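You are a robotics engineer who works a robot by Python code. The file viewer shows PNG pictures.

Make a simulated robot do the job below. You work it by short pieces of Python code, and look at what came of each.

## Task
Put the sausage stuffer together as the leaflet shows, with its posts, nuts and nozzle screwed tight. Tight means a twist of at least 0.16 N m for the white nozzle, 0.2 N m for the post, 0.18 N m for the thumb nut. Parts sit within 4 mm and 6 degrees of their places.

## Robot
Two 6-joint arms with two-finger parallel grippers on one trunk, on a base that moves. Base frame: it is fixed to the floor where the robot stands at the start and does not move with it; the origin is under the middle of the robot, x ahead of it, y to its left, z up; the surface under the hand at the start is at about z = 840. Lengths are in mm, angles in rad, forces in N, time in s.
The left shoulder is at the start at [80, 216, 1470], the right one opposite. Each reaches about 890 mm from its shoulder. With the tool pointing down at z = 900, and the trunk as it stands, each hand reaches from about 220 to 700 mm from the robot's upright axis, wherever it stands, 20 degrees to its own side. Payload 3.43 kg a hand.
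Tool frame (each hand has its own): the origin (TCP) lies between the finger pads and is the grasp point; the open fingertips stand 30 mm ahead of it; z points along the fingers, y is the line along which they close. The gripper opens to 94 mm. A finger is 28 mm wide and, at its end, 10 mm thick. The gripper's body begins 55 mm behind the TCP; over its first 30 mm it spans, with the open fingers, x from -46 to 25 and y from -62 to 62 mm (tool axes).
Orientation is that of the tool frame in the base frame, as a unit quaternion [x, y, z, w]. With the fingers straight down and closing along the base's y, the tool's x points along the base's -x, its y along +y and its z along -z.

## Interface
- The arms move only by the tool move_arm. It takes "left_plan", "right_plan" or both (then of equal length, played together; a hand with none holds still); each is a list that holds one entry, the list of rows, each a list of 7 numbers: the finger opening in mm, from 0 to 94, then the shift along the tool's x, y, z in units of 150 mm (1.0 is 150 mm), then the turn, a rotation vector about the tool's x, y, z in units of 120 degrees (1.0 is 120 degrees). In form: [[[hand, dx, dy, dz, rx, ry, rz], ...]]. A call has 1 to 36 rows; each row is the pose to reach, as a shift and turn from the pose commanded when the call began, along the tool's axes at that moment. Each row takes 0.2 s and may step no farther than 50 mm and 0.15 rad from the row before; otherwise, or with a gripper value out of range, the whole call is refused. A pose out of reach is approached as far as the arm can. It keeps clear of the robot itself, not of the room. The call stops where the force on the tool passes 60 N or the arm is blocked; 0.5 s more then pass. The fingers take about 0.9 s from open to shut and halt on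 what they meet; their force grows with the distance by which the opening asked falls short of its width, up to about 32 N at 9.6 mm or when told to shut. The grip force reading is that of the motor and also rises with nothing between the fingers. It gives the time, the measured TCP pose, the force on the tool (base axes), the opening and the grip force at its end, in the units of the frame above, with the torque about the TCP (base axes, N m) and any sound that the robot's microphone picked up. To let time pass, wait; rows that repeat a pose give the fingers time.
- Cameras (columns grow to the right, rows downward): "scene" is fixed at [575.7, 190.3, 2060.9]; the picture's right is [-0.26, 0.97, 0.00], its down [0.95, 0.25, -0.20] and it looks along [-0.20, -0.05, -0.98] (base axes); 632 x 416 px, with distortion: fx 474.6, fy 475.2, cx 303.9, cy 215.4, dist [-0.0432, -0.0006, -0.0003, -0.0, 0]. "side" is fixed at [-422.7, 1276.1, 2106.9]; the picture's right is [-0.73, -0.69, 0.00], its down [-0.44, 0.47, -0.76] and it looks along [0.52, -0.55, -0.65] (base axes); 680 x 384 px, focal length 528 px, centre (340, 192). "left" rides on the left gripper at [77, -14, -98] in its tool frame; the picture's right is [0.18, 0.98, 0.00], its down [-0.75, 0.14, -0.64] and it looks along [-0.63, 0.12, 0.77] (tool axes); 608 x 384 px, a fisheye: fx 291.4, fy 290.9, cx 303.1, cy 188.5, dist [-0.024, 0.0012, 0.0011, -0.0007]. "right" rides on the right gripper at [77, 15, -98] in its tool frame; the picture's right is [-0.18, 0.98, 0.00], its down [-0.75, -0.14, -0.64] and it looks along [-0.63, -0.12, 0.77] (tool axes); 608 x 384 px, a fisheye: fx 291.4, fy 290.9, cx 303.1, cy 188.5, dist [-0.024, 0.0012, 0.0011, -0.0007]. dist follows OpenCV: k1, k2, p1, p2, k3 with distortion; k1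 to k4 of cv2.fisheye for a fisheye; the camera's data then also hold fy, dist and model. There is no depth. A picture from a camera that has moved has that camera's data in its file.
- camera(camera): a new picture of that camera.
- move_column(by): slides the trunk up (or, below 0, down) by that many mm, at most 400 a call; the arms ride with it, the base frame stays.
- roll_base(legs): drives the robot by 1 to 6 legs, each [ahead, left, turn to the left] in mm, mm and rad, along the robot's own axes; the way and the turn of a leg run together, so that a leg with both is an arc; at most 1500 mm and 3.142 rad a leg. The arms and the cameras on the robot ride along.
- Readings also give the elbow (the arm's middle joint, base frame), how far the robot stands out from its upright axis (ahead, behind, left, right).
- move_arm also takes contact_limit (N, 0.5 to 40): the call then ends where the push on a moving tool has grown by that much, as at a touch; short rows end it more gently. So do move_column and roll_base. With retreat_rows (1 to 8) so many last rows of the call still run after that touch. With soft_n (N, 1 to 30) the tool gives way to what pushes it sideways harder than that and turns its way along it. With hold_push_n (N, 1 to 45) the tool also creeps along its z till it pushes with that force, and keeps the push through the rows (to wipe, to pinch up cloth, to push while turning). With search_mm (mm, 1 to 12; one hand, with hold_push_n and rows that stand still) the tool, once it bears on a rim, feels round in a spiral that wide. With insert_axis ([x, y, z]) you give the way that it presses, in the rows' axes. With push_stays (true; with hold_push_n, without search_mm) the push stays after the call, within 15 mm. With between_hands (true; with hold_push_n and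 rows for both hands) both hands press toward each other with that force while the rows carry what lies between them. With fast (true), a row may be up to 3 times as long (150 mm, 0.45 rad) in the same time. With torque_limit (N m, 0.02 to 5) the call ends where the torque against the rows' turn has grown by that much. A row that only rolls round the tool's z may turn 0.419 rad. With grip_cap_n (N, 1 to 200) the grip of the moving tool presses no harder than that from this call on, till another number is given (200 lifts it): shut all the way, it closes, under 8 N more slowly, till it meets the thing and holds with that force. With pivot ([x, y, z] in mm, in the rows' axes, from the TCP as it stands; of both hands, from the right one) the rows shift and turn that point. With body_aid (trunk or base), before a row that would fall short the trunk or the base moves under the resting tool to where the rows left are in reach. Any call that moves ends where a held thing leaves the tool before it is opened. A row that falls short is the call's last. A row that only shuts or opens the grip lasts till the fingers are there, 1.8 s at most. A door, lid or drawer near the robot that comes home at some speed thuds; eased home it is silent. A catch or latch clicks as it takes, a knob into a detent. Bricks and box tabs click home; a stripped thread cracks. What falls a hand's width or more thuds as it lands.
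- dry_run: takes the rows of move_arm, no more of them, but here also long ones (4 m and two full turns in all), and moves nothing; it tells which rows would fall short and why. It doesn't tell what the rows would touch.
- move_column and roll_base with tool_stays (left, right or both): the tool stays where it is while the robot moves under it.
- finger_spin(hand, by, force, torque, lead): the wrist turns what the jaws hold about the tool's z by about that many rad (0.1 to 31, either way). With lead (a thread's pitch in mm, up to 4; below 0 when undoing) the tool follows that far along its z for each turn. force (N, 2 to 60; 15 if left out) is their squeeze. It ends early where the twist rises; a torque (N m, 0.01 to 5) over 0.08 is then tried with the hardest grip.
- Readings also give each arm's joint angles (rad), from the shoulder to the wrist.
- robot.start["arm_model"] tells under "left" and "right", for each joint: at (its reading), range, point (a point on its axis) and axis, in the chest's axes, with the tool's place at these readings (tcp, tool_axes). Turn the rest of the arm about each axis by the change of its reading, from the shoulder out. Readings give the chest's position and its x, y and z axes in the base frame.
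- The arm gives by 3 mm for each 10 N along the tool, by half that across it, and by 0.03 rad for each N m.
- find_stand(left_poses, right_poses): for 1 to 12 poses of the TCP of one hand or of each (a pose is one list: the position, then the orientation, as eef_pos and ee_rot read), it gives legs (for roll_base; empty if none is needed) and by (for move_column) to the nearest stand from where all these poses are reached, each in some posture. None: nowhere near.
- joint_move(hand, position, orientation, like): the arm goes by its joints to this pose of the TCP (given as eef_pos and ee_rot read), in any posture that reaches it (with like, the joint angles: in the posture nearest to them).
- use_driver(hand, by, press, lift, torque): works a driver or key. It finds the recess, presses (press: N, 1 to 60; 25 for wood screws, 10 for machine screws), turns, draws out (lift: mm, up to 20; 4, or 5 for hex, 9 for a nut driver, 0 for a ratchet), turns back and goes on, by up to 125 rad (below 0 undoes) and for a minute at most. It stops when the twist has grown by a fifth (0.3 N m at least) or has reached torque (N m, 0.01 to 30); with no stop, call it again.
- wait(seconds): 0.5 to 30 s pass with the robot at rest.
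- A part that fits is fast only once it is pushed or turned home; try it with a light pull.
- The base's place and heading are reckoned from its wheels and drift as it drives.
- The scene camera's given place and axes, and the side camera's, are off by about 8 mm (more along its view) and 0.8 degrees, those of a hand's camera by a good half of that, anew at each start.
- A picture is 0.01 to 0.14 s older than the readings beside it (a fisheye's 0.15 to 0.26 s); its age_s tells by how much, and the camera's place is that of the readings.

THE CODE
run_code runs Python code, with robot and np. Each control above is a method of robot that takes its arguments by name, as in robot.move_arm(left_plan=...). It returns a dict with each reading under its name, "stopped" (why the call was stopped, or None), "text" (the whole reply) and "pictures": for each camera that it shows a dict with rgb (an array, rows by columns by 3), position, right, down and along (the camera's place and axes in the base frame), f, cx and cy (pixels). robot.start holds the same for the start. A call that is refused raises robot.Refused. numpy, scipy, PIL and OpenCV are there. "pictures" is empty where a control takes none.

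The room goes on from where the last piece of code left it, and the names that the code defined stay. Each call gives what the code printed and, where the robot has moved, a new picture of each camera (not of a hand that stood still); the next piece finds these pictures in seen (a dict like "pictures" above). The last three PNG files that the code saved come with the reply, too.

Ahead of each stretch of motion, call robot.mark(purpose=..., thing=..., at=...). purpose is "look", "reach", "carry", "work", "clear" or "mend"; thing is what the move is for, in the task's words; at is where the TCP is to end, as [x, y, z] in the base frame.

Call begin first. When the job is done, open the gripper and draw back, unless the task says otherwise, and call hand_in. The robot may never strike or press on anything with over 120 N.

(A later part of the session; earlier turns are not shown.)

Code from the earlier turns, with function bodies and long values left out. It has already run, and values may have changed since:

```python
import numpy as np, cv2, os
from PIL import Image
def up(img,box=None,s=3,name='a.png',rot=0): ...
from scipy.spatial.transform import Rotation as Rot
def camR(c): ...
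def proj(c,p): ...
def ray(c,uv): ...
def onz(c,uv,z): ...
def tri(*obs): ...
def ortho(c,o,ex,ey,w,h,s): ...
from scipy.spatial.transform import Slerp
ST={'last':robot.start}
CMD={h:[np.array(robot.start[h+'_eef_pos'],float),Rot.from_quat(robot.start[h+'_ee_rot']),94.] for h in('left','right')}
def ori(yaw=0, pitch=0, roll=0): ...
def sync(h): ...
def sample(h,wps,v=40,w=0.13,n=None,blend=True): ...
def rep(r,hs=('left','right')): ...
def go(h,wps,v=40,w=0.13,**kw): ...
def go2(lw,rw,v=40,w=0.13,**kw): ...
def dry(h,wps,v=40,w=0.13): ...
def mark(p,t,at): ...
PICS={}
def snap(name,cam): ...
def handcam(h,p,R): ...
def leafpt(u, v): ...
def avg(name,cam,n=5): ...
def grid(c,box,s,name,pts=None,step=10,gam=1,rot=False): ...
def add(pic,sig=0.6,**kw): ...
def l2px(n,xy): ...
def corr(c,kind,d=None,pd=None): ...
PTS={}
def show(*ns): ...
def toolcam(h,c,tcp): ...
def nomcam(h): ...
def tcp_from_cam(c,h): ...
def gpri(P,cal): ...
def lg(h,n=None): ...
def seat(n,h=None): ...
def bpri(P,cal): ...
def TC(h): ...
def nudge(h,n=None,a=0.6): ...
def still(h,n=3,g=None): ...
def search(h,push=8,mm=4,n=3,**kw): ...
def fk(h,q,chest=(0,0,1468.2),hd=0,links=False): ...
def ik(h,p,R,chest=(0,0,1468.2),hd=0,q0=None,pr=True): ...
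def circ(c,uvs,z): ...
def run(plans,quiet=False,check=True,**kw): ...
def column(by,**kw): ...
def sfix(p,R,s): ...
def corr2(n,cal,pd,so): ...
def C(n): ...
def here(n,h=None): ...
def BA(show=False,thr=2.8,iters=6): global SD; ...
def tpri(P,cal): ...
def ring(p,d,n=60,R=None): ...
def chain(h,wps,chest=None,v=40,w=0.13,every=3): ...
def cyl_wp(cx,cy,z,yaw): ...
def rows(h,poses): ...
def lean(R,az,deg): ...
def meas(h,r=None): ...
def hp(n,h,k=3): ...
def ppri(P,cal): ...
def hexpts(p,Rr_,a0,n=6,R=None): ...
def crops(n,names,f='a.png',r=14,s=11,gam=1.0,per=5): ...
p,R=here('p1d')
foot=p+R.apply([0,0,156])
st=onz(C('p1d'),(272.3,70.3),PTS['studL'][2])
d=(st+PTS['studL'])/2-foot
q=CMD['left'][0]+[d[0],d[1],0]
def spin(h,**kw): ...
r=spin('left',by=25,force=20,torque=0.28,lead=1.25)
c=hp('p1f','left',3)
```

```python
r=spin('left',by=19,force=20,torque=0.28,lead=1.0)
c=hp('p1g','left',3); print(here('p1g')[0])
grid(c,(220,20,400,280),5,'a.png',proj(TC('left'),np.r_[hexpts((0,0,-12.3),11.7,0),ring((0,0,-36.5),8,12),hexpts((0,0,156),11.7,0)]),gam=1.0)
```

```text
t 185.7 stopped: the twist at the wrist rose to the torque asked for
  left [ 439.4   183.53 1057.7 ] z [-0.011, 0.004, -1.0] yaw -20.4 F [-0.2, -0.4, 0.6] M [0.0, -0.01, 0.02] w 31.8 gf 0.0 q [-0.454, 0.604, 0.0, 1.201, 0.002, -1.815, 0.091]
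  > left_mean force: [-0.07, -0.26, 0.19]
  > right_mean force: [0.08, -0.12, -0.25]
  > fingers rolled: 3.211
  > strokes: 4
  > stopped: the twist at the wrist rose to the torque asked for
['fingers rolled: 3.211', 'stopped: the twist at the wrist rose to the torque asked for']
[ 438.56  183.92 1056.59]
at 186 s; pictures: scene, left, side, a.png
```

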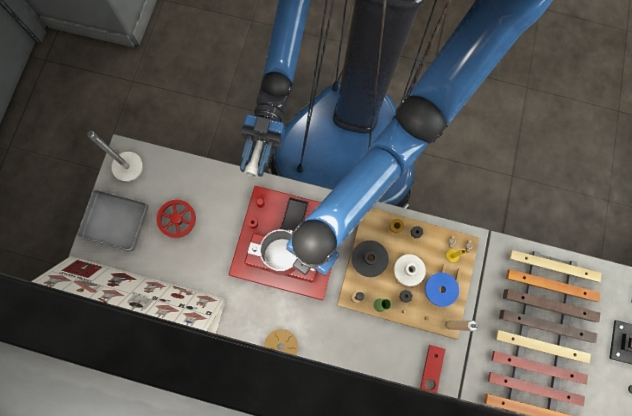

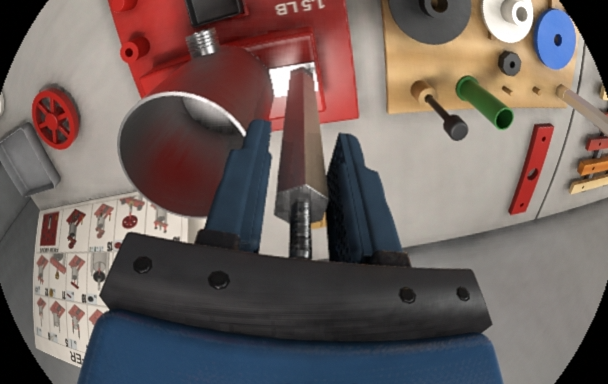

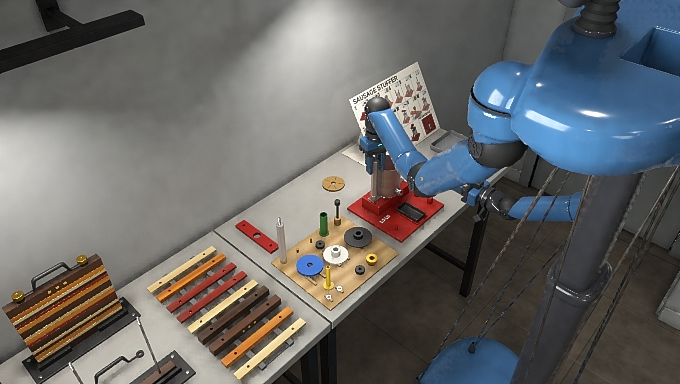

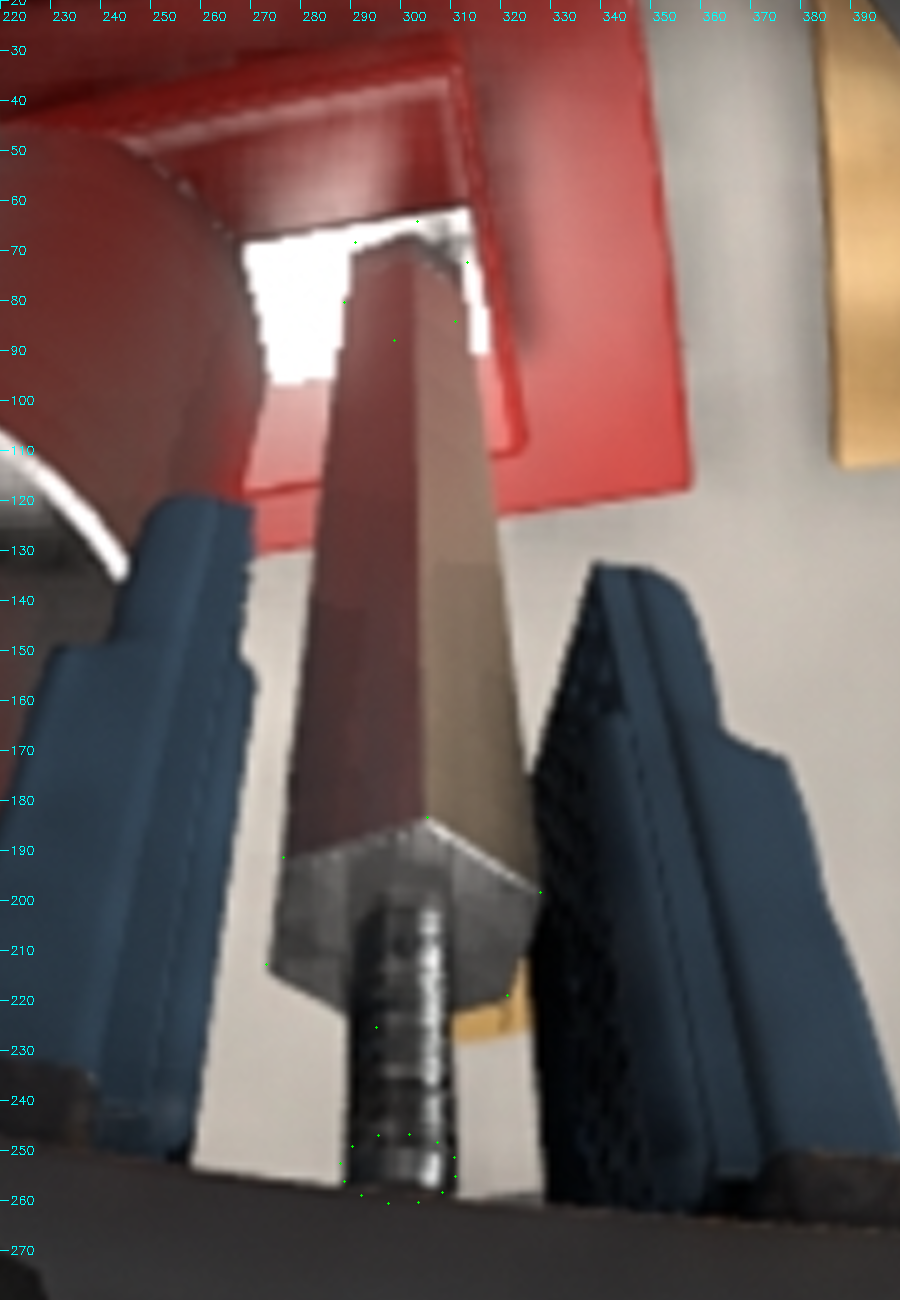

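```python
nudge('left','p1g',0.5); CMD['left'][2]=32
p=CMD['left'][0].copy()
mark('clear','post',(474,171,1100))
r=go('left',[(p+[3,-1,12],None,40,12),((474,171,1100),ori(-19),44,25)],quiet=True)
mark('reach','post',(491.3,560.1,1000))
r=go('left',[((488,330,1098),ori(-8),42),((491.3,560.1,1076),ori(-1.5),40)],v=45)
c=hp('p2a','left',3); lg('left','p2a')
crops('p2a',['post2','pt2','barN','barC','barF','nutA','green','prick','cork','blue'],r=20,s=8)
```

```text
t 190.3 stopped: None
  left [ 490.31  563.09 1074.9 ] z [0.004, 0.002, -1.0] yaw -1.3 F [0.2, -0.4, -0.5] M [-0.02, 0.02, 0.02] w 39.7 gf 0.0 q [0.244, 0.644, 0.0, 1.183, 0.0, -1.824, -0.274]
  > left joints allow a turn about the tool's z of: [2.618, -3.142]
read-cmd / cam-cmd [-0.99  2.99 -1.1 ] [ 0.11 -0.23  0.19] [-2.58  4.81 -1.8 ] [ 0.1  -0.21  0.16]
at 190 s; pictures: scene, right, left, side, a.png
```

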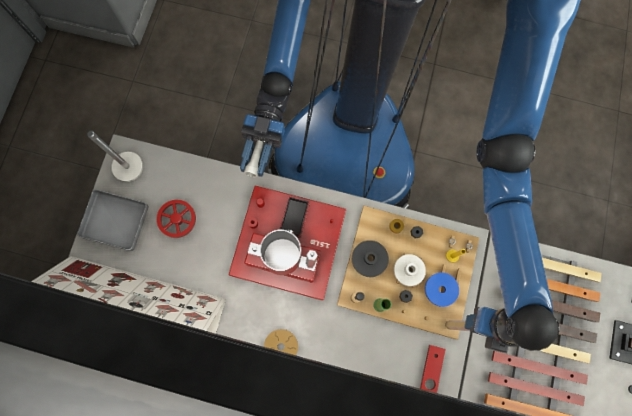

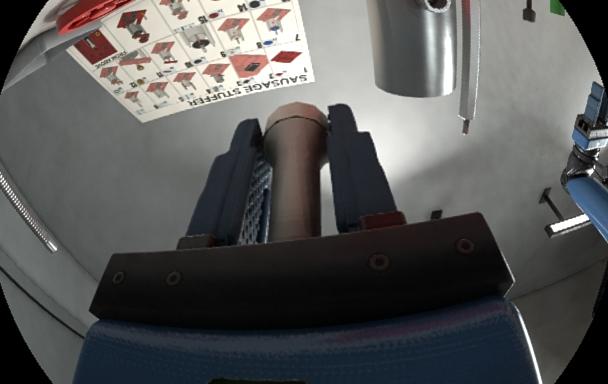

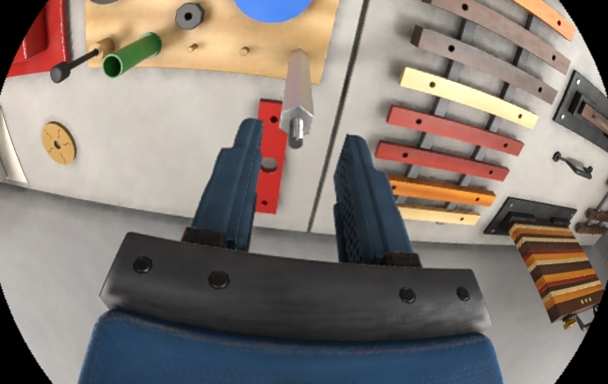

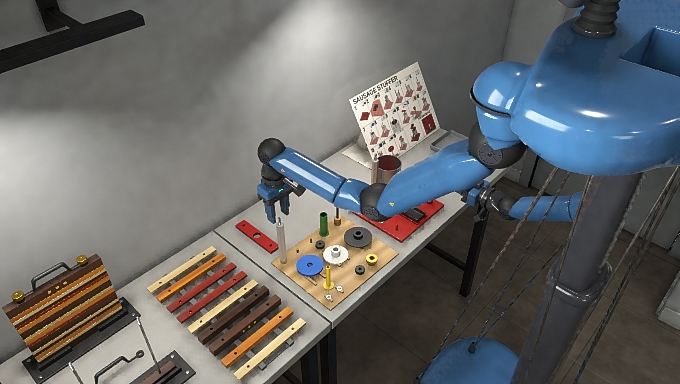

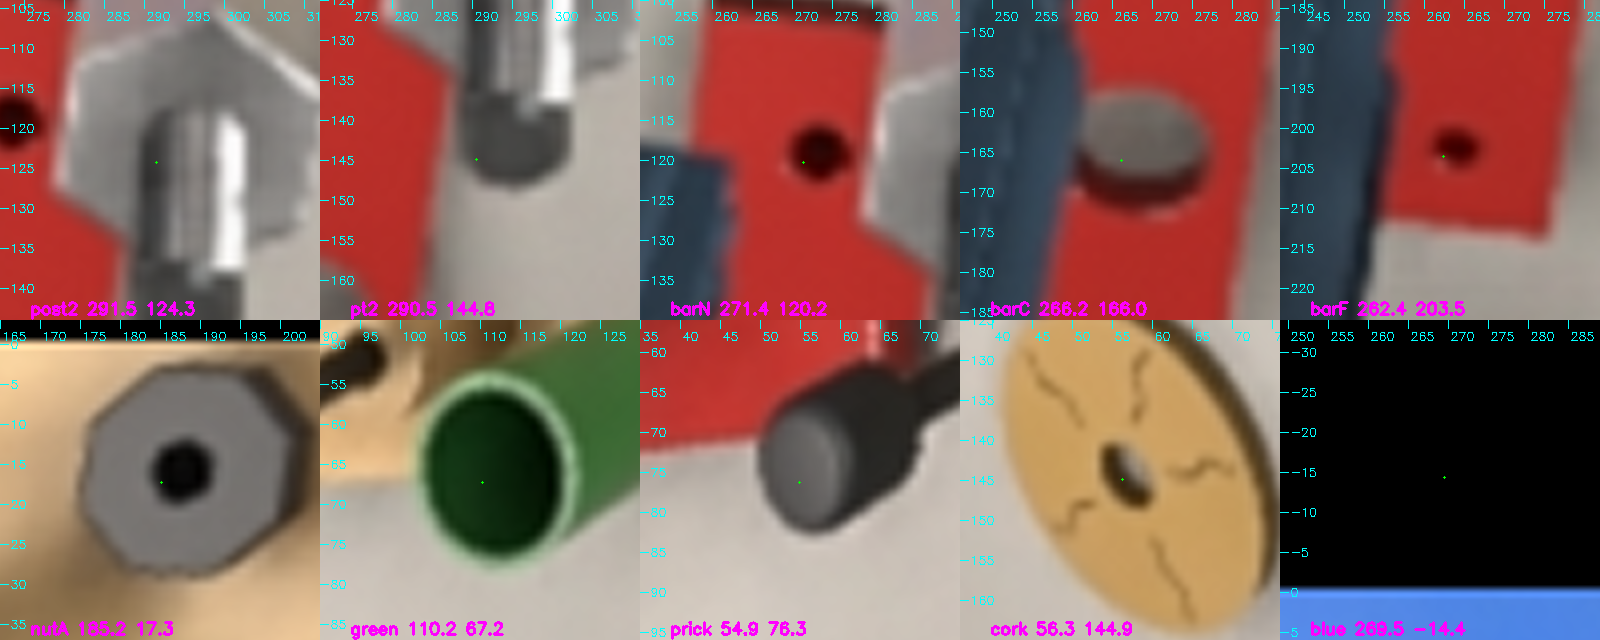

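```python
add('p2a',0.6,pt2=(295,142.6),post2=(296,122.5),barN=(273.4,119),barC=(268.4,164.8),barF=(264,202.4),nutA=(187.8,15.8),green=(111.9,65.8),prick=(55.6,74.8),cork=(56.8,144.4))
BA(); lg('left','p2a'); show('post2')
def fix(h,n,a=0.85,b=0.5):
    p,R=here(n,h); CMD[h][0]=CMD[h][0]+a*(p-CMD[h][0]); CMD[h][1]=Rot.from_rotvec(b*(R*CMD[h][1].inv()).as_rotvec())*CMD[h][1]
fix('left','p2a'); P2=PTS['post2']
r=go('left',[((P2[0],P2[1],1055),ori(-1.5),40,20),((P2[0],P2[1],1000),None,36,16)],quiet=True)
c=hp('p2b','left',2); lg('left','p2b')
a=grid(c,(240,40,380,270),5,None,proj(TC('left'),np.r_[hexpts((0,0,-12.3),11.7,0),ring((0,0,-36.5),8,12),hexpts((0,0,156),11.7,0)]),gam=0.9)
p=CMD['left'][0].copy()
r=go('left',[(None,None,0)]*3,quiet=True)
mark('carry','post',(438,42,1064))
r=go('left',[(p+[0,0,32],None,0,11)])
c=hp('p2c','left',3)
b=grid(c,(240,40,380,270),5,None,proj(TC('left'),np.r_[hexpts((0,0,-12.3),11.7,0),ring((0,0,-36.5),8,12),hexpts((0,0,156),11.7,0)]),gam=0.9)
Image.fromarray(np.hstack([a,b])).save('a.png')
wp=[((440,500,1048),ori(-4)),((400,420,1052),ori(-8)),((355,260,1058),ori(-14)),((342,130,1076),ori(-20)),((385,35,1086),ori(-24)),((425,18,1088),ori(-25),None,25)]
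chain('left',wp)
```

```text
stand 1 [ 4.27 -0.49] 0.13 deg
cost 144 n 808 [('cyl3', 'cork', [-1.8, 1.1])]
read-cmd / cam-cmd [-0.33  2.22 -1.1 ] [ 0.11 -0.23  0.14] [-1.07  2.82 -1.64] [ 0.07 -0.27  0.09]
post2 [ 491.4  560.1 1012.1] [0.8 0.7 1.2]
!! off aim left [-0.07 -3.87  1.4 ] 0.003140382908919544
read-cmd / cam-cmd [-0.07 -3.87  1.4 ] [0.   0.11 0.14] [ 0.52 -3.09  0.88] [0.03 0.1  0.09]
!! off aim left [ 0.03 -3.37  2.8 ] 0.003140382908919544
!! off aim left [-0.57 -4.57  2.5 ] 0.003140382908919544
t 193.9 stopped: None
  left [ 490.78  555.52 1034.5 ] z [-0.002, 0.0, -1.0] yaw -1.4 F [0.1, 0.0, -1.4] M [0.03, 0.0, 0.0] w 19.3 gf 31.9 q [0.234, 0.639, 0.0, 1.063, 0.0, -1.705, -0.264]
  > left joints allow a turn about the tool's z of: [2.618, -3.142]
left [ 474.  540. 1037.] q [ 0.22  0.57  1.18 -0.   -1.76 -0.26] err 0.0 elbow [ 163.  472. 1219.]
left [ 427.  473. 1049.] q [ 0.1   0.41  1.5   0.   -1.91 -0.2 ] err 0.0 elbow [ 116.  441. 1185.]
left [ 391.  388. 1053.] q [-0.08  0.31  1.66  0.   -1.97 -0.08] err 0.0 elbow [  85.  411. 1169.]
left [ 364.  292. 1057.] q [-0.3   0.29  1.7   0.   -1.99  0.08] err 0.0 elbow [  72.  382. 1166.]
left [ 348.  195. 1067.] q [-0.51  0.36  1.63  0.   -1.99  0.21] err 0.0 elbow [  82.  344. 1177.]
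left [ 356.   98. 1079.] q [-0.66  0.54  1.39  0.   -1.92  0.29] err 0.0 elbow [ 111.  289. 1210.]
left [ 405.   26. 1087.] q [-0.71  0.82  0.89  0.   -1.71  0.28] err 0.0 elbow [ 162.  234. 1284.]
left [ 425.   18. 1088.] q [-0.7   0.93  0.68  0.   -1.61  0.26] err 0.0 elbow [ 180.  222. 1316.]
at 194 s; pictures: scene, right, left, side, a.png
```

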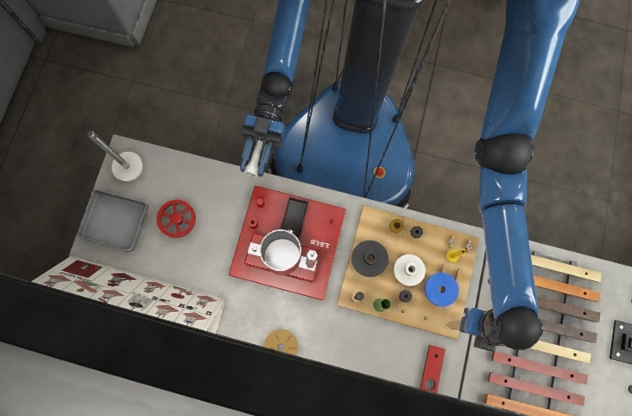

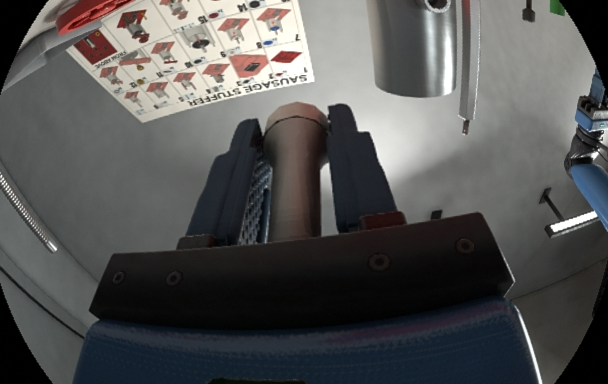

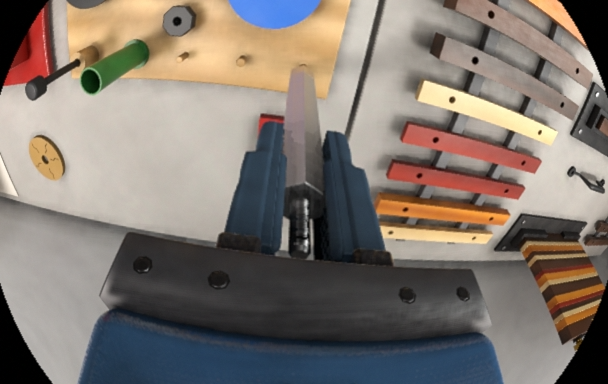

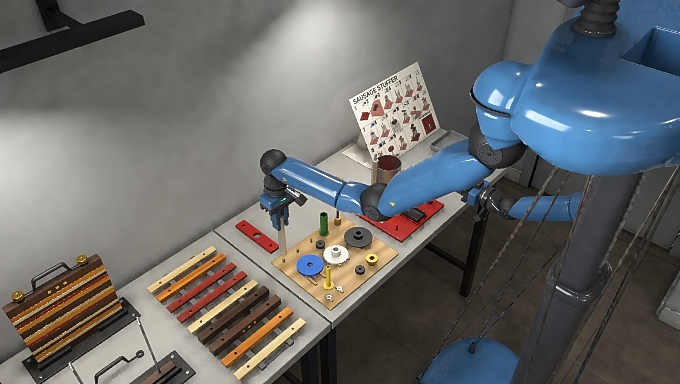

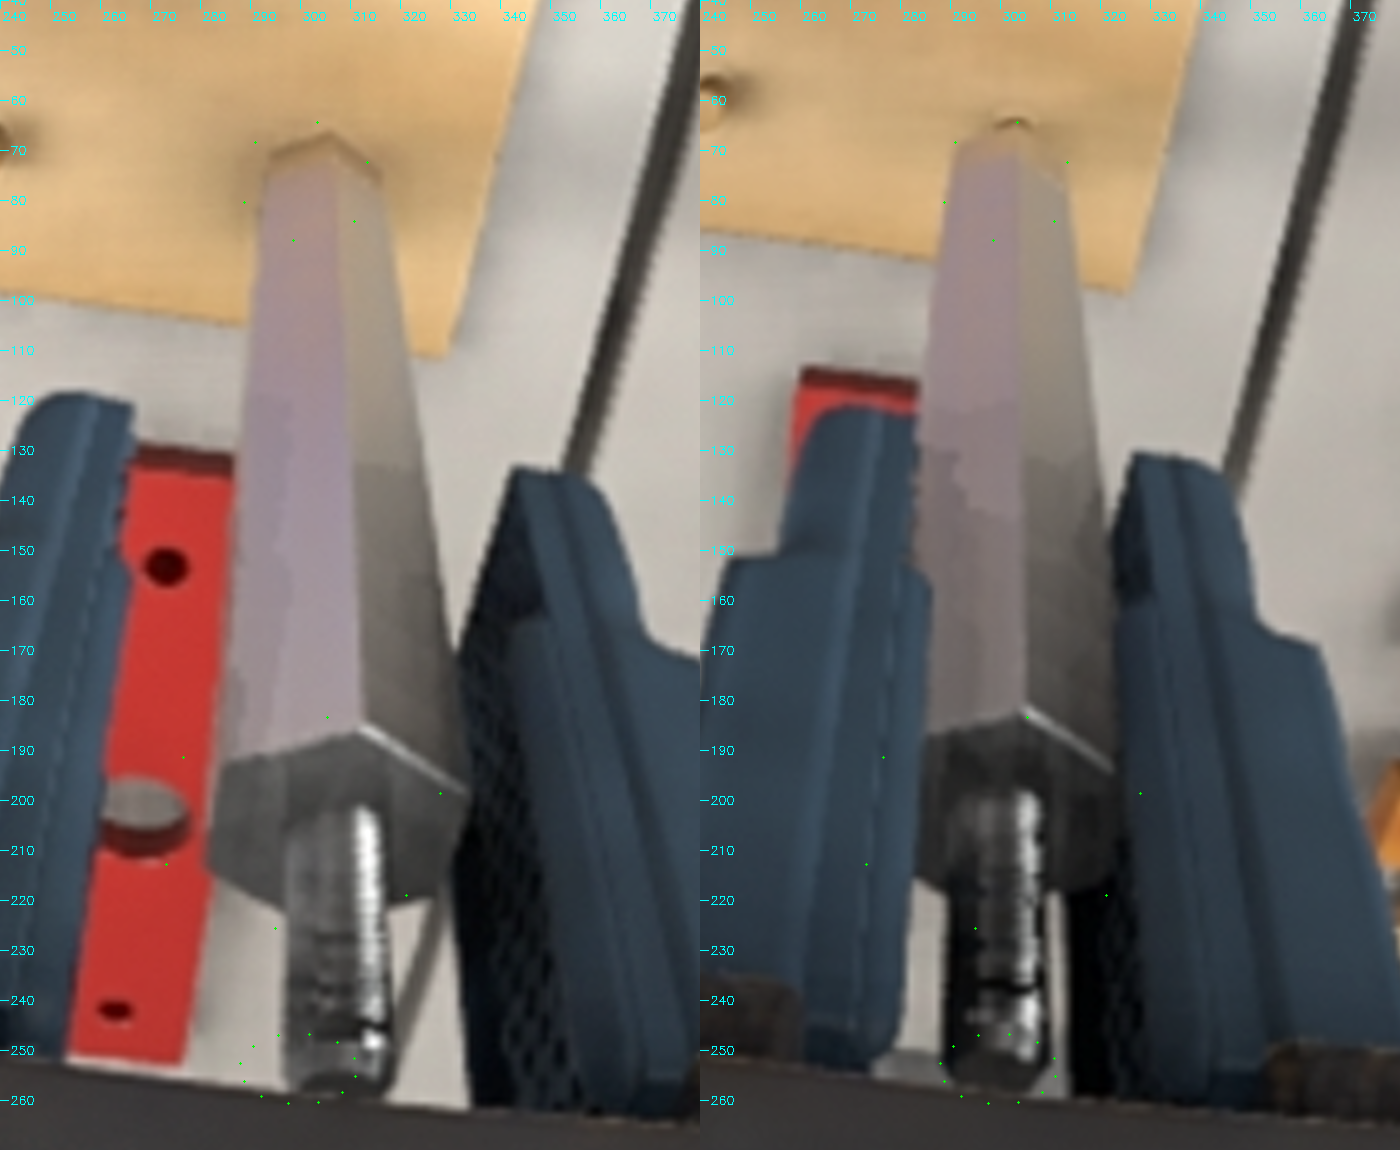

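```python
CMD['left'][0]=CMD['left'][0]+[0,-3.0,1.5]
def flow(h,wps,v=42,w=0.14,rnd=True,acc=(0.4,0.75),dec=(0.7,0.42,0.2,0.06)):
    p0,R0,g0=CMD[h]; P_=[np.array(p0,float)]; Rs=[R0]; G=[g0]; T=[0.]
    for wp in wps:
        p=np.array(wp[0],float) if wp[0] is not None else P_[-1]
        R=wp[1] if len(wp)>1 and wp[1] is not None else Rs[-1]
        g=wp[2] if len(wp)>2 and wp[2] is not None else G[-1]
        vv=wp[3] if len(wp)>3 else v
        T.append(T[-1]+max(np.linalg.norm(p-P_[-1])/vv,(Rs[-1].inv()*R).magnitude()/w,1e-3)); P_.append(p); Rs.append(R); G.append(g)
    T=np.array(T); P_=np.array(P_); sl=Slerp(T,Rot.concatenate(Rs))
    n=max(0,int(np.ceil(T[-1]-sum(acc)-sum(dec)))); st=np.array(list(acc)+[1]*n+list(dec)); ts=np.cumsum(st)/st.sum()*T[-1]; ts[-1]=T[-1]
    f=lambda t:np.array([np.interp(t,T,P_[:,k]) for k in range(3)])
    out=[]
    for t in ts:
        d=min(0.6,t,T[-1]-t) if rnd else 0
        out.append(((f(t-d)+f(t)+f(t+d))/3,sl(min(t,T[-1])),float(np.interp(t,T,G))))
    return out
def mv(h,wps,v=42,w=0.14,rnd=True,**kw):
    ps=flow(h,wps,v,w,rnd)
    if len(ps)>36:
        k=len(ps)//2; run({h:ps[:k]},True,**{a:b for a,b in kw.items() if a!='quiet'}); ps=ps[k:]
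    return run({h:ps},**kw)
wp=[((440,500,1048),ori(3)),((400,420,1052),ori(14)),((352,260,1056),ori(35)),((335,120,1076),ori(52)),((365,52,1087),ori(63)),((412,49,1088),ori(70),None,25)]
r=mv('left',wp)
c=hp('p2d','left',4); lg('left','p2d')
crops('p2d',['studR','pNR','pFR','sock','pegG','bNR','pegY','bNL','wheel',here('p2d')[0]+here('p2d')[1].apply([11.7,0,154.5])])
```

```text
t 198.1 stopped: None
  left [ 412.52   48.24 1088.8 ] z [-0.008, -0.003, -1.0] yaw 69.8 F [-0.3, -0.3, -0.7] M [0.02, 0.03, 0.02] w 19.3 gf 32.4 q [-0.677, 0.778, 0.0, 0.983, 0.003, -1.763, 1.89]
  > left joints allow a turn about the tool's z of: [4.887, -1.047]
read-cmd / cam-cmd [ 0.52 -0.76  0.8 ] [-0.17  0.44 -0.23] [-1.14  1.39  1.36] [ 0.11  0.38 -0.09]
at 198 s; pictures: scene, left, side, a.png
```

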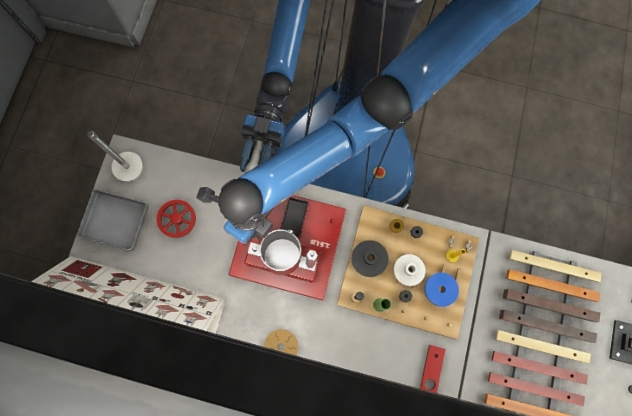

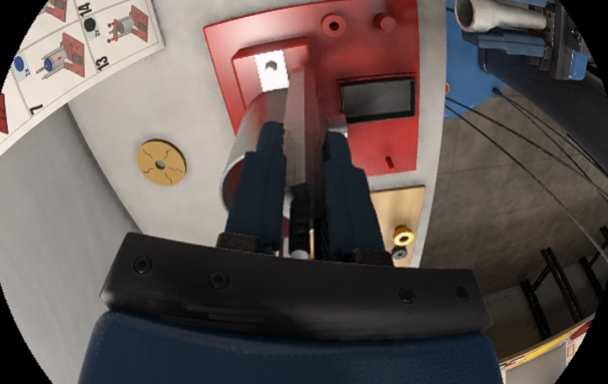

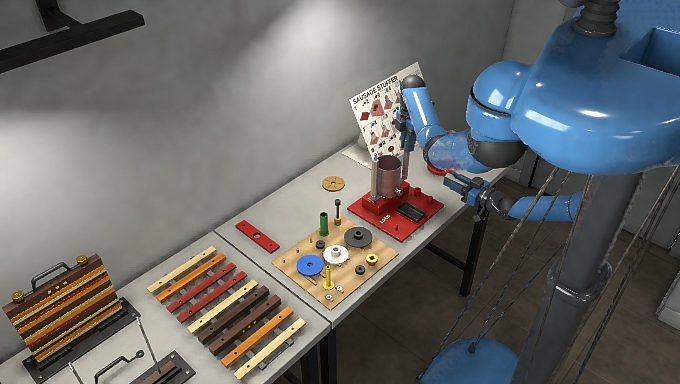

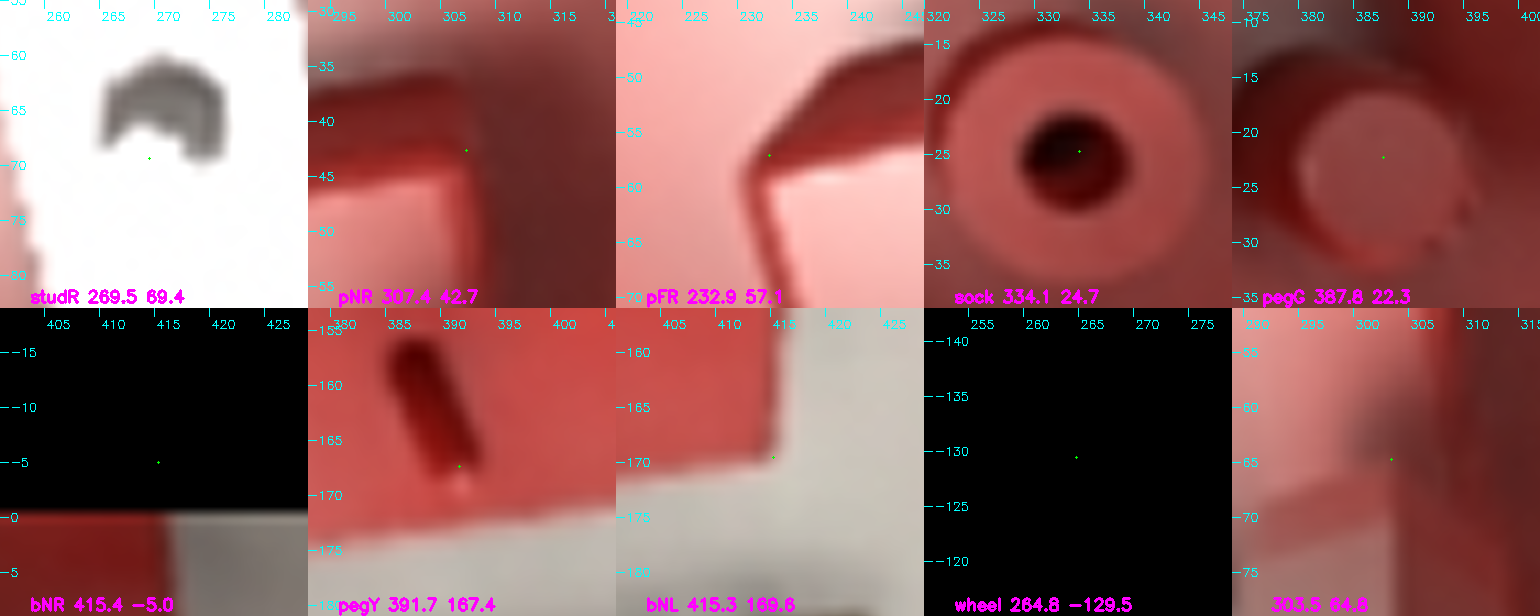

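```python
add('p2d',0.6,studR=(269.5,70.3),pNR=(307,44),pFR=(232,58.3),sock=(333.7,25.8),pegG=(387.6,23),pegY=(391.7,168.7),bNL=(415.3,169.7))
BA(); lg('left','p2d'); p,R=here('p2d'); foot=p+R.apply([-0.8,0,155]); print(foot,PTS['studR'])
fix('left','p2d',0.6,0.5)
R=ori(70); q=PTS['studR']-R.apply([-0.8,0,155])
r=mv('left',[(q+[0,0,7],R,None,15)],quiet=True)
r=go('left',[(q+[0,0,-20],None,None,2.5)],contact_limit=5)
c=hp('p2e','left',3); print(here('p2e')[0])
grid(c,(255,30,345,110),12,'a.png',proj(C('p2e'),[PTS['studR'],PTS['pNR']]),gam=1.6)
```

```text
stand 1 [ 4.12 -0.74] 0.11 deg
cost 146 n 822 [('cyl3', 'cork', [-1.9, 1.1])]
read-cmd / cam-cmd [ 0.34 -0.99  0.8 ] [-0.17  0.44 -0.25] [-1.48  0.73  1.05] [ 0.06  0.4  -0.13]
[409.71  50.66 934.05] [438.06  42.42 920.28]
t 201.2 stopped: stopped in row 6 (left hand): the force on the tool changed by as much as was asked; the commanded pose now lies on the row's line, as far along as the tool got
  left [ 439.16   40.96 1074.9 ] z [-0.002, 0.003, -1.0] yaw 69.8 F [-0.1, 0.4, -2.1] M [0.04, 0.04, 0.02] w 19.3 gf 32.4 q [-0.661, 0.904, 0.0, 0.696, -0.002, -1.604, 1.873]
  > left joints allow a turn about the tool's z of: [4.887, -1.047]
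  > stopped in row 6 (left hand): the force on the tool changed by as much as was asked; the commanded pose now lies on the row's line, as far along as the tool got
[ 438.83   41.01 1074.64]
at 201 s; pictures: scene, left, side, a.png
```

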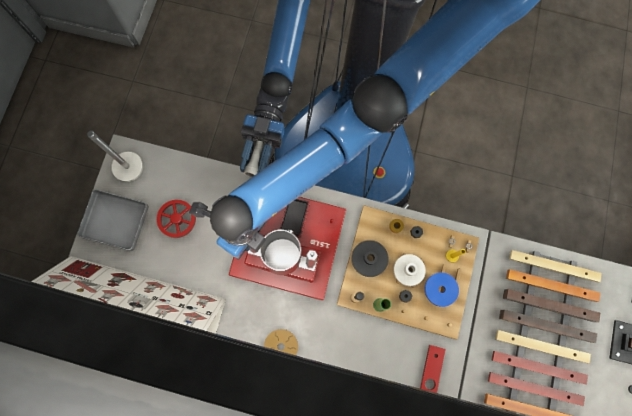

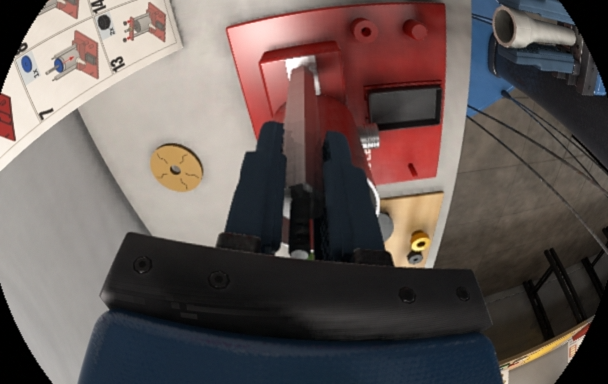

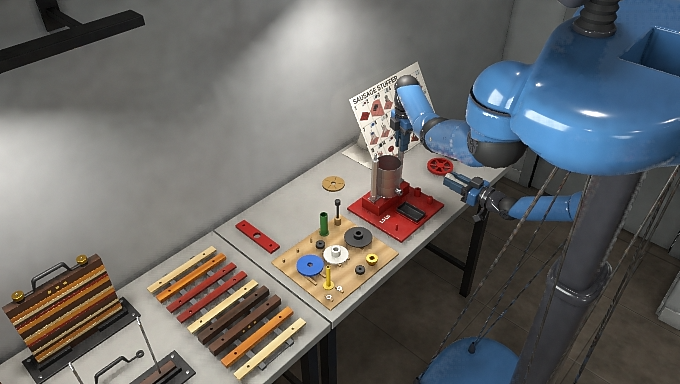

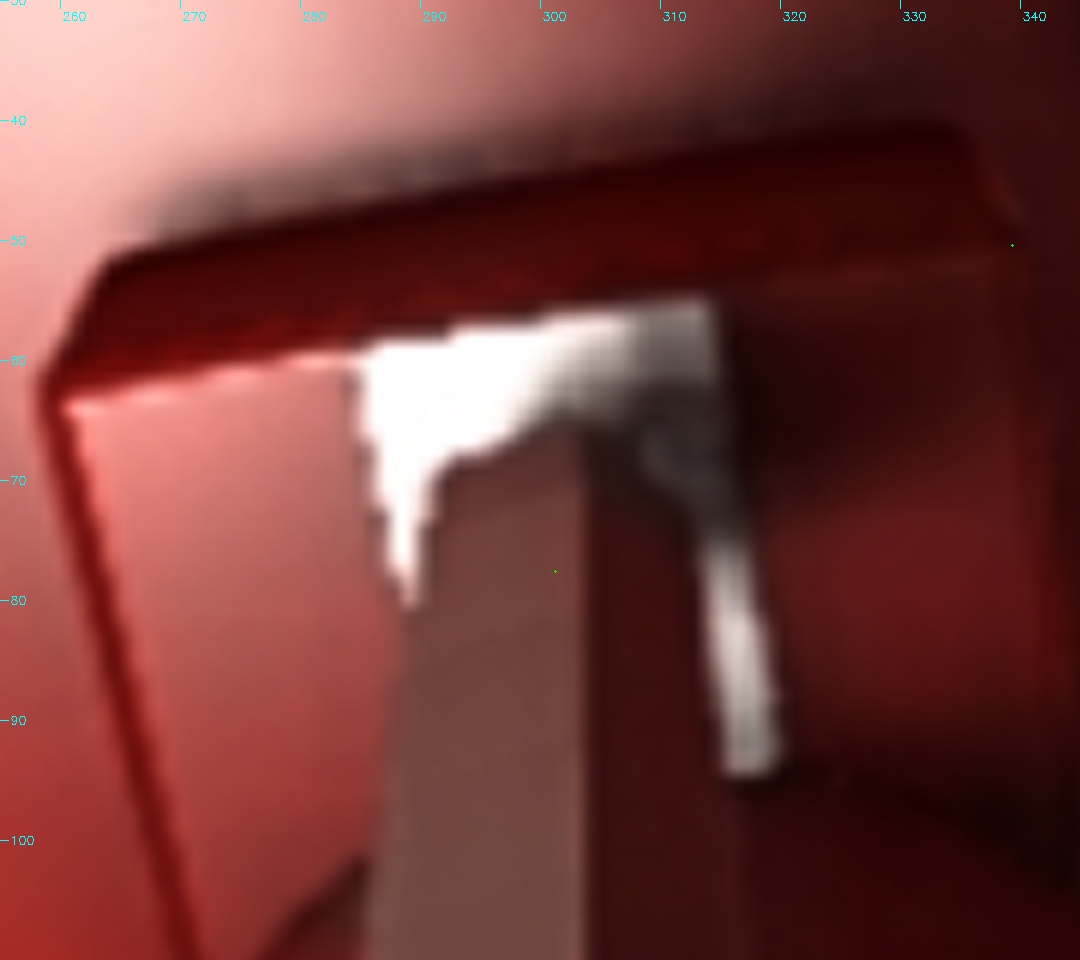

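```python
mark('work','post',(438,42,1064))
r=search('left',8,4)
c=hp('p2f','left',3); print(here('p2f')[0])
grid(c,(220,20,400,280),5,'a.png',proj(TC('left'),np.r_[hexpts((0,0,-12.3),11.7,0),ring((0,0,-36.5),8,12),hexpts((0,0,156),11.7,0)]),gam=0.7)
```

```text
t 206.7 stopped: stopped in row 3 (left hand): it sank and bears again, or is held from two sides; the commanded pose is now the measured one
  left [ 438.46   40.96 1067.2 ] z [0.002, 0.001, -1.0] yaw 69.7 F [4.3, -3.9, -2.8] M [0.2, 0.14, 0.01] w 19.3 gf 32.1 q [-0.66, 0.888, 0.0, 0.703, -0.002, -1.59, 1.873]
  > left_mean force: [-1.16, 2.4, 5.18]
  > right_mean force: [0.09, 0.02, -0.15]
  > left joints allow a turn about the tool's z of: [4.887, -1.047]
  > the left tool went since the first touch: [-0.2, 0.3, 0.0]
  > stopped in row 3 (left hand): it sank and bears again, or is held from two sides; the commanded pose is now the measured one
[ 438.59   43.11 1066.08]
at 207 s; pictures: scene, left, side, a.png
```

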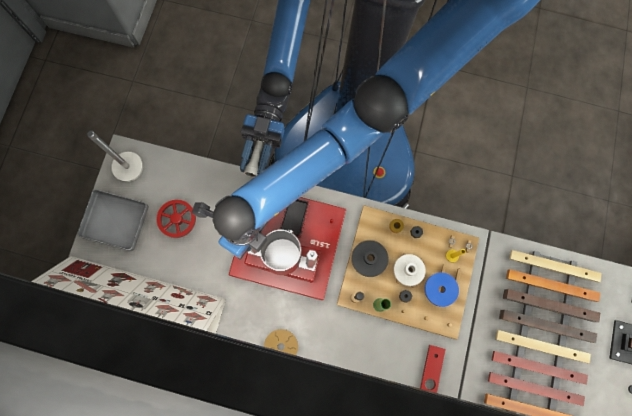

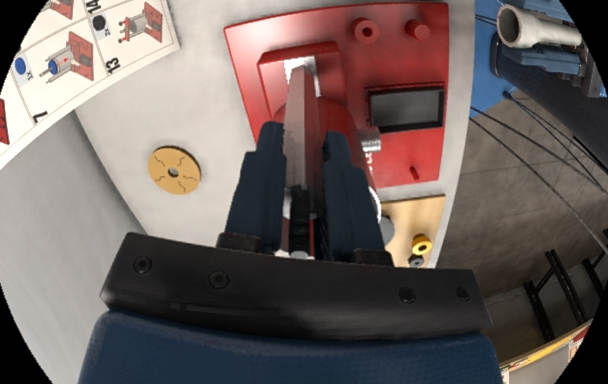

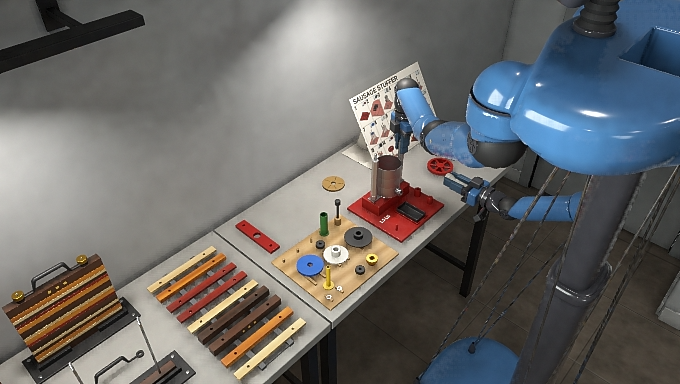

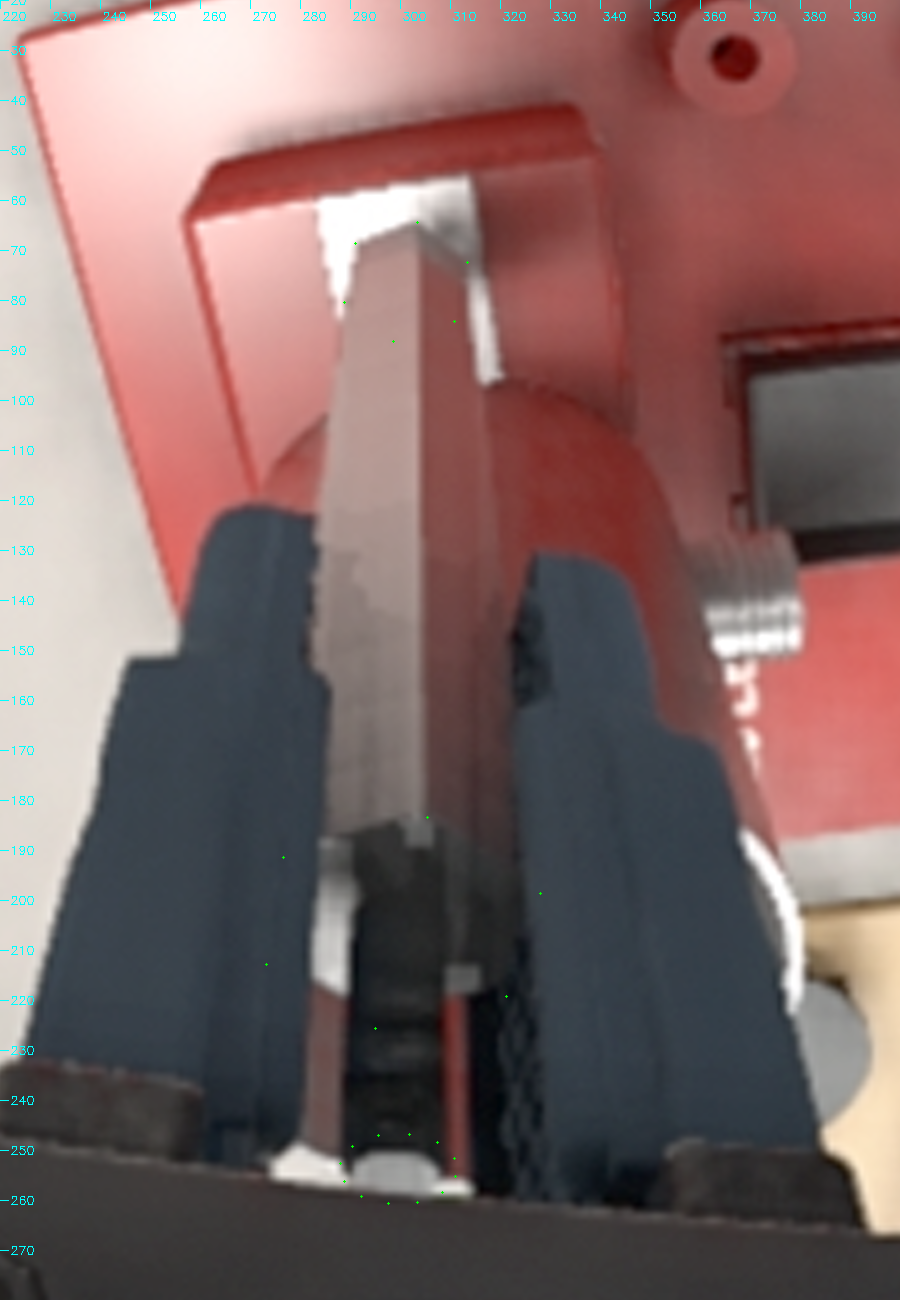

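```python
r=spin('left',by=31,force=20,torque=0.28,lead=1.25)
if not r['stopped']:
    r=spin('left',by=19,force=20,torque=0.28,lead=1.25)
c=hp('p2g','left',3); print(here('p2g')[0])
grid(c,(220,20,400,280),5,'a.png',proj(TC('left'),np.r_[hexpts((0,0,-12.3),11.7,0),ring((0,0,-36.5),8,12),hexpts((0,0,156),11.7,0)]),gam=0.8)
```

```text
t 273.9 stopped: None
  left [ 438.75   42.06 1065.2 ] z [0.0, -0.0, -1.0] yaw 169.3 F [-0.5, 0.9, 0.3] M [-0.03, 0.01, 0.0] w 32.0 gf 0.1 q [-0.66, 0.901, 0.0, 0.67, 0.0, -1.571, -2.676]
  > left_mean force: [0.2, -0.31, -0.5]
  > right_mean force: [-0.12, 0.1, -0.26]
  > fingers rolled: 23.387
  > strokes: 8
['fingers rolled: 23.387']
t 295.6 stopped: the twist at the wrist rose to the torque asked for
  left [ 438.65   42.06 1063.6 ] z [-0.001, -0.003, -1.0] yaw -114.1 F [-0.6, 0.7, 0.4] M [-0.01, -0.03, -0.02] w 32.0 gf 0.1 q [-0.658, 0.901, 0.0, 0.665, 0.002, -1.566, -1.34]
  > left_mean force: [-0.03, 0.16, 0.13]
  > right_mean force: [-0.05, 0.04, -0.13]
  > fingers rolled: 2.234
  > strokes: 3
  > stopped: the twist at the wrist rose to the torque asked for
['fingers rolled: 2.234', 'stopped: the twist at the wrist rose to the torque asked for']
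[ 439.38   42.92 1062.49]
at 296 s; pictures: scene, right, left, side, a.png
```

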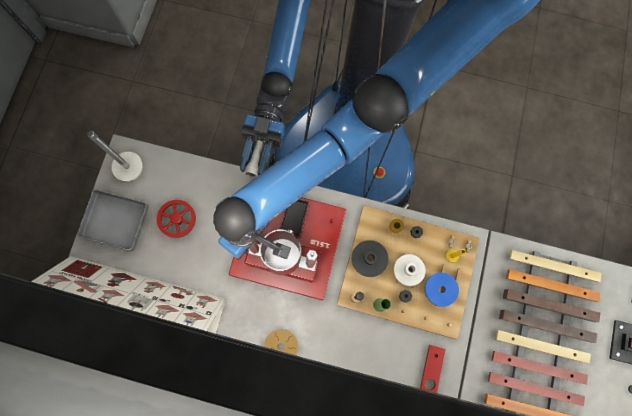

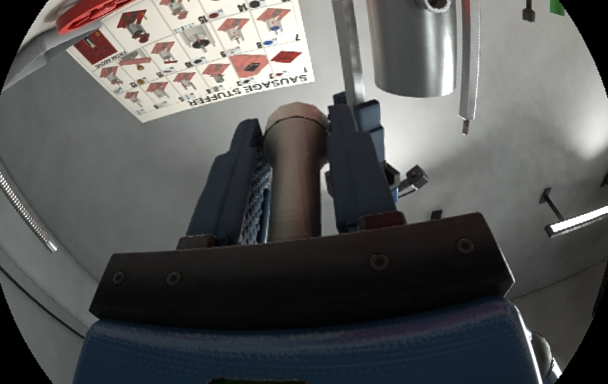

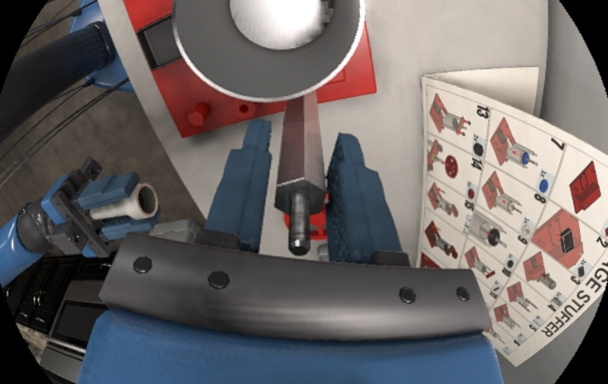

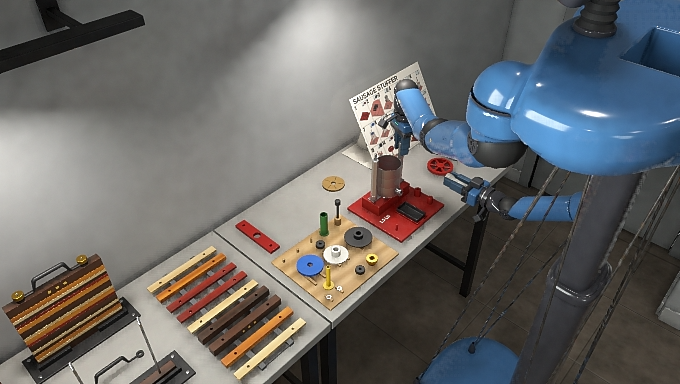

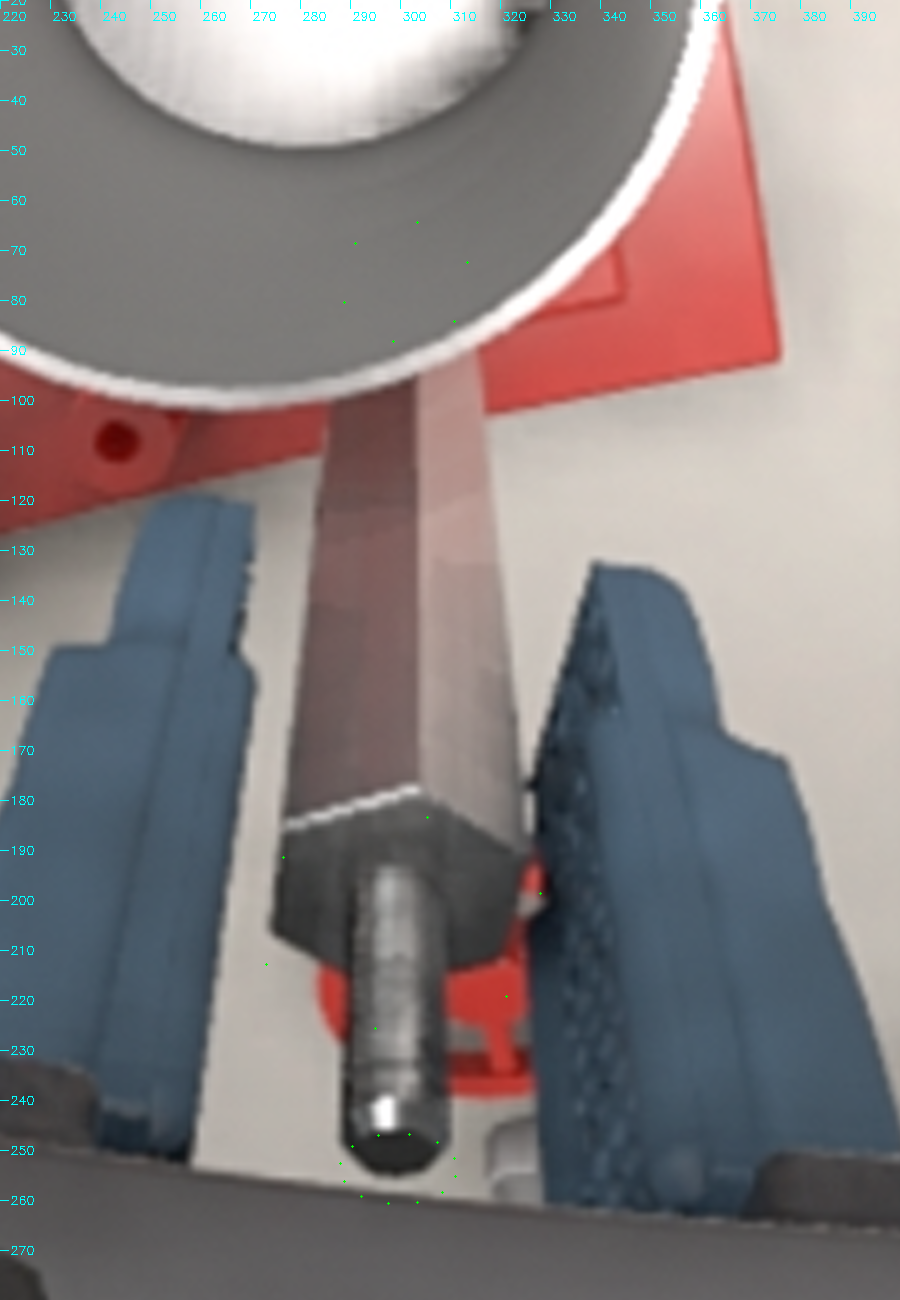

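```python
nudge('left','p2g',0.5); CMD['left'][2]=32
p=CMD['left'][0].copy()
mark('clear','post',(385,262,1062))
r=mv('left',[(p+[0,0,25],None,44,20),(p+[-2,1,70],None,60,30),((385,105,1120),ori(-108),80),((362,200,1078),ori(-100),94),((378,250,1066),ori(-97),94)])
c=hp('o1','left',5); lg('left','o1')
s=avg('S4','scene',6)
crops('o1',['pegY','sock','pegG','bNR','bNL','frL','frR','pNL','wheel',np.array([372,112.7,918])],r=18,s=9)
ims=[]
for n,bx in(('p1d',(175,-10,235,50)),('p1g',(172,15,232,75)),('p2f',(340,110,400,170)),('p1e',(195,-10,255,50)),('r1',(405,-25,465,35)),('p2d',(310,100,370,160))):
    cc=C(n); Ry=Rot.from_euler('y',90,degrees=True)
    ims.append(grid(cc,bx,9,None,proj(cc,ring((372,112.7,918),22,24,Ry)),gam=0.8))
Image.fromarray(np.vstack([np.hstack(ims[:3]),np.hstack(ims[3:])])).save('b.png')
```

```text
t 299.0 stopped: None
  left [ 378.46  249.74 1065.2 ] z [0.0, 0.003, -1.0] yaw -96.9 F [0.2, -0.4, 0.5] M [-0.01, -0.01, 0.04] w 93.1 gf 0.1 q [-0.384, 0.36, 0.0, 1.623, -0.002, -1.983, -1.314]
  > left joints allow a turn about the tool's z of: [1.571, -4.189]
read-cmd / cam-cmd [ 0.46 -0.26 -0.8 ] [ 0.16 -0.01  0.14] [-0.52  0.16 -1.01] [0.01 0.02 0.15]
at 299 s; pictures: scene, left, side, a.png, b.png
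```

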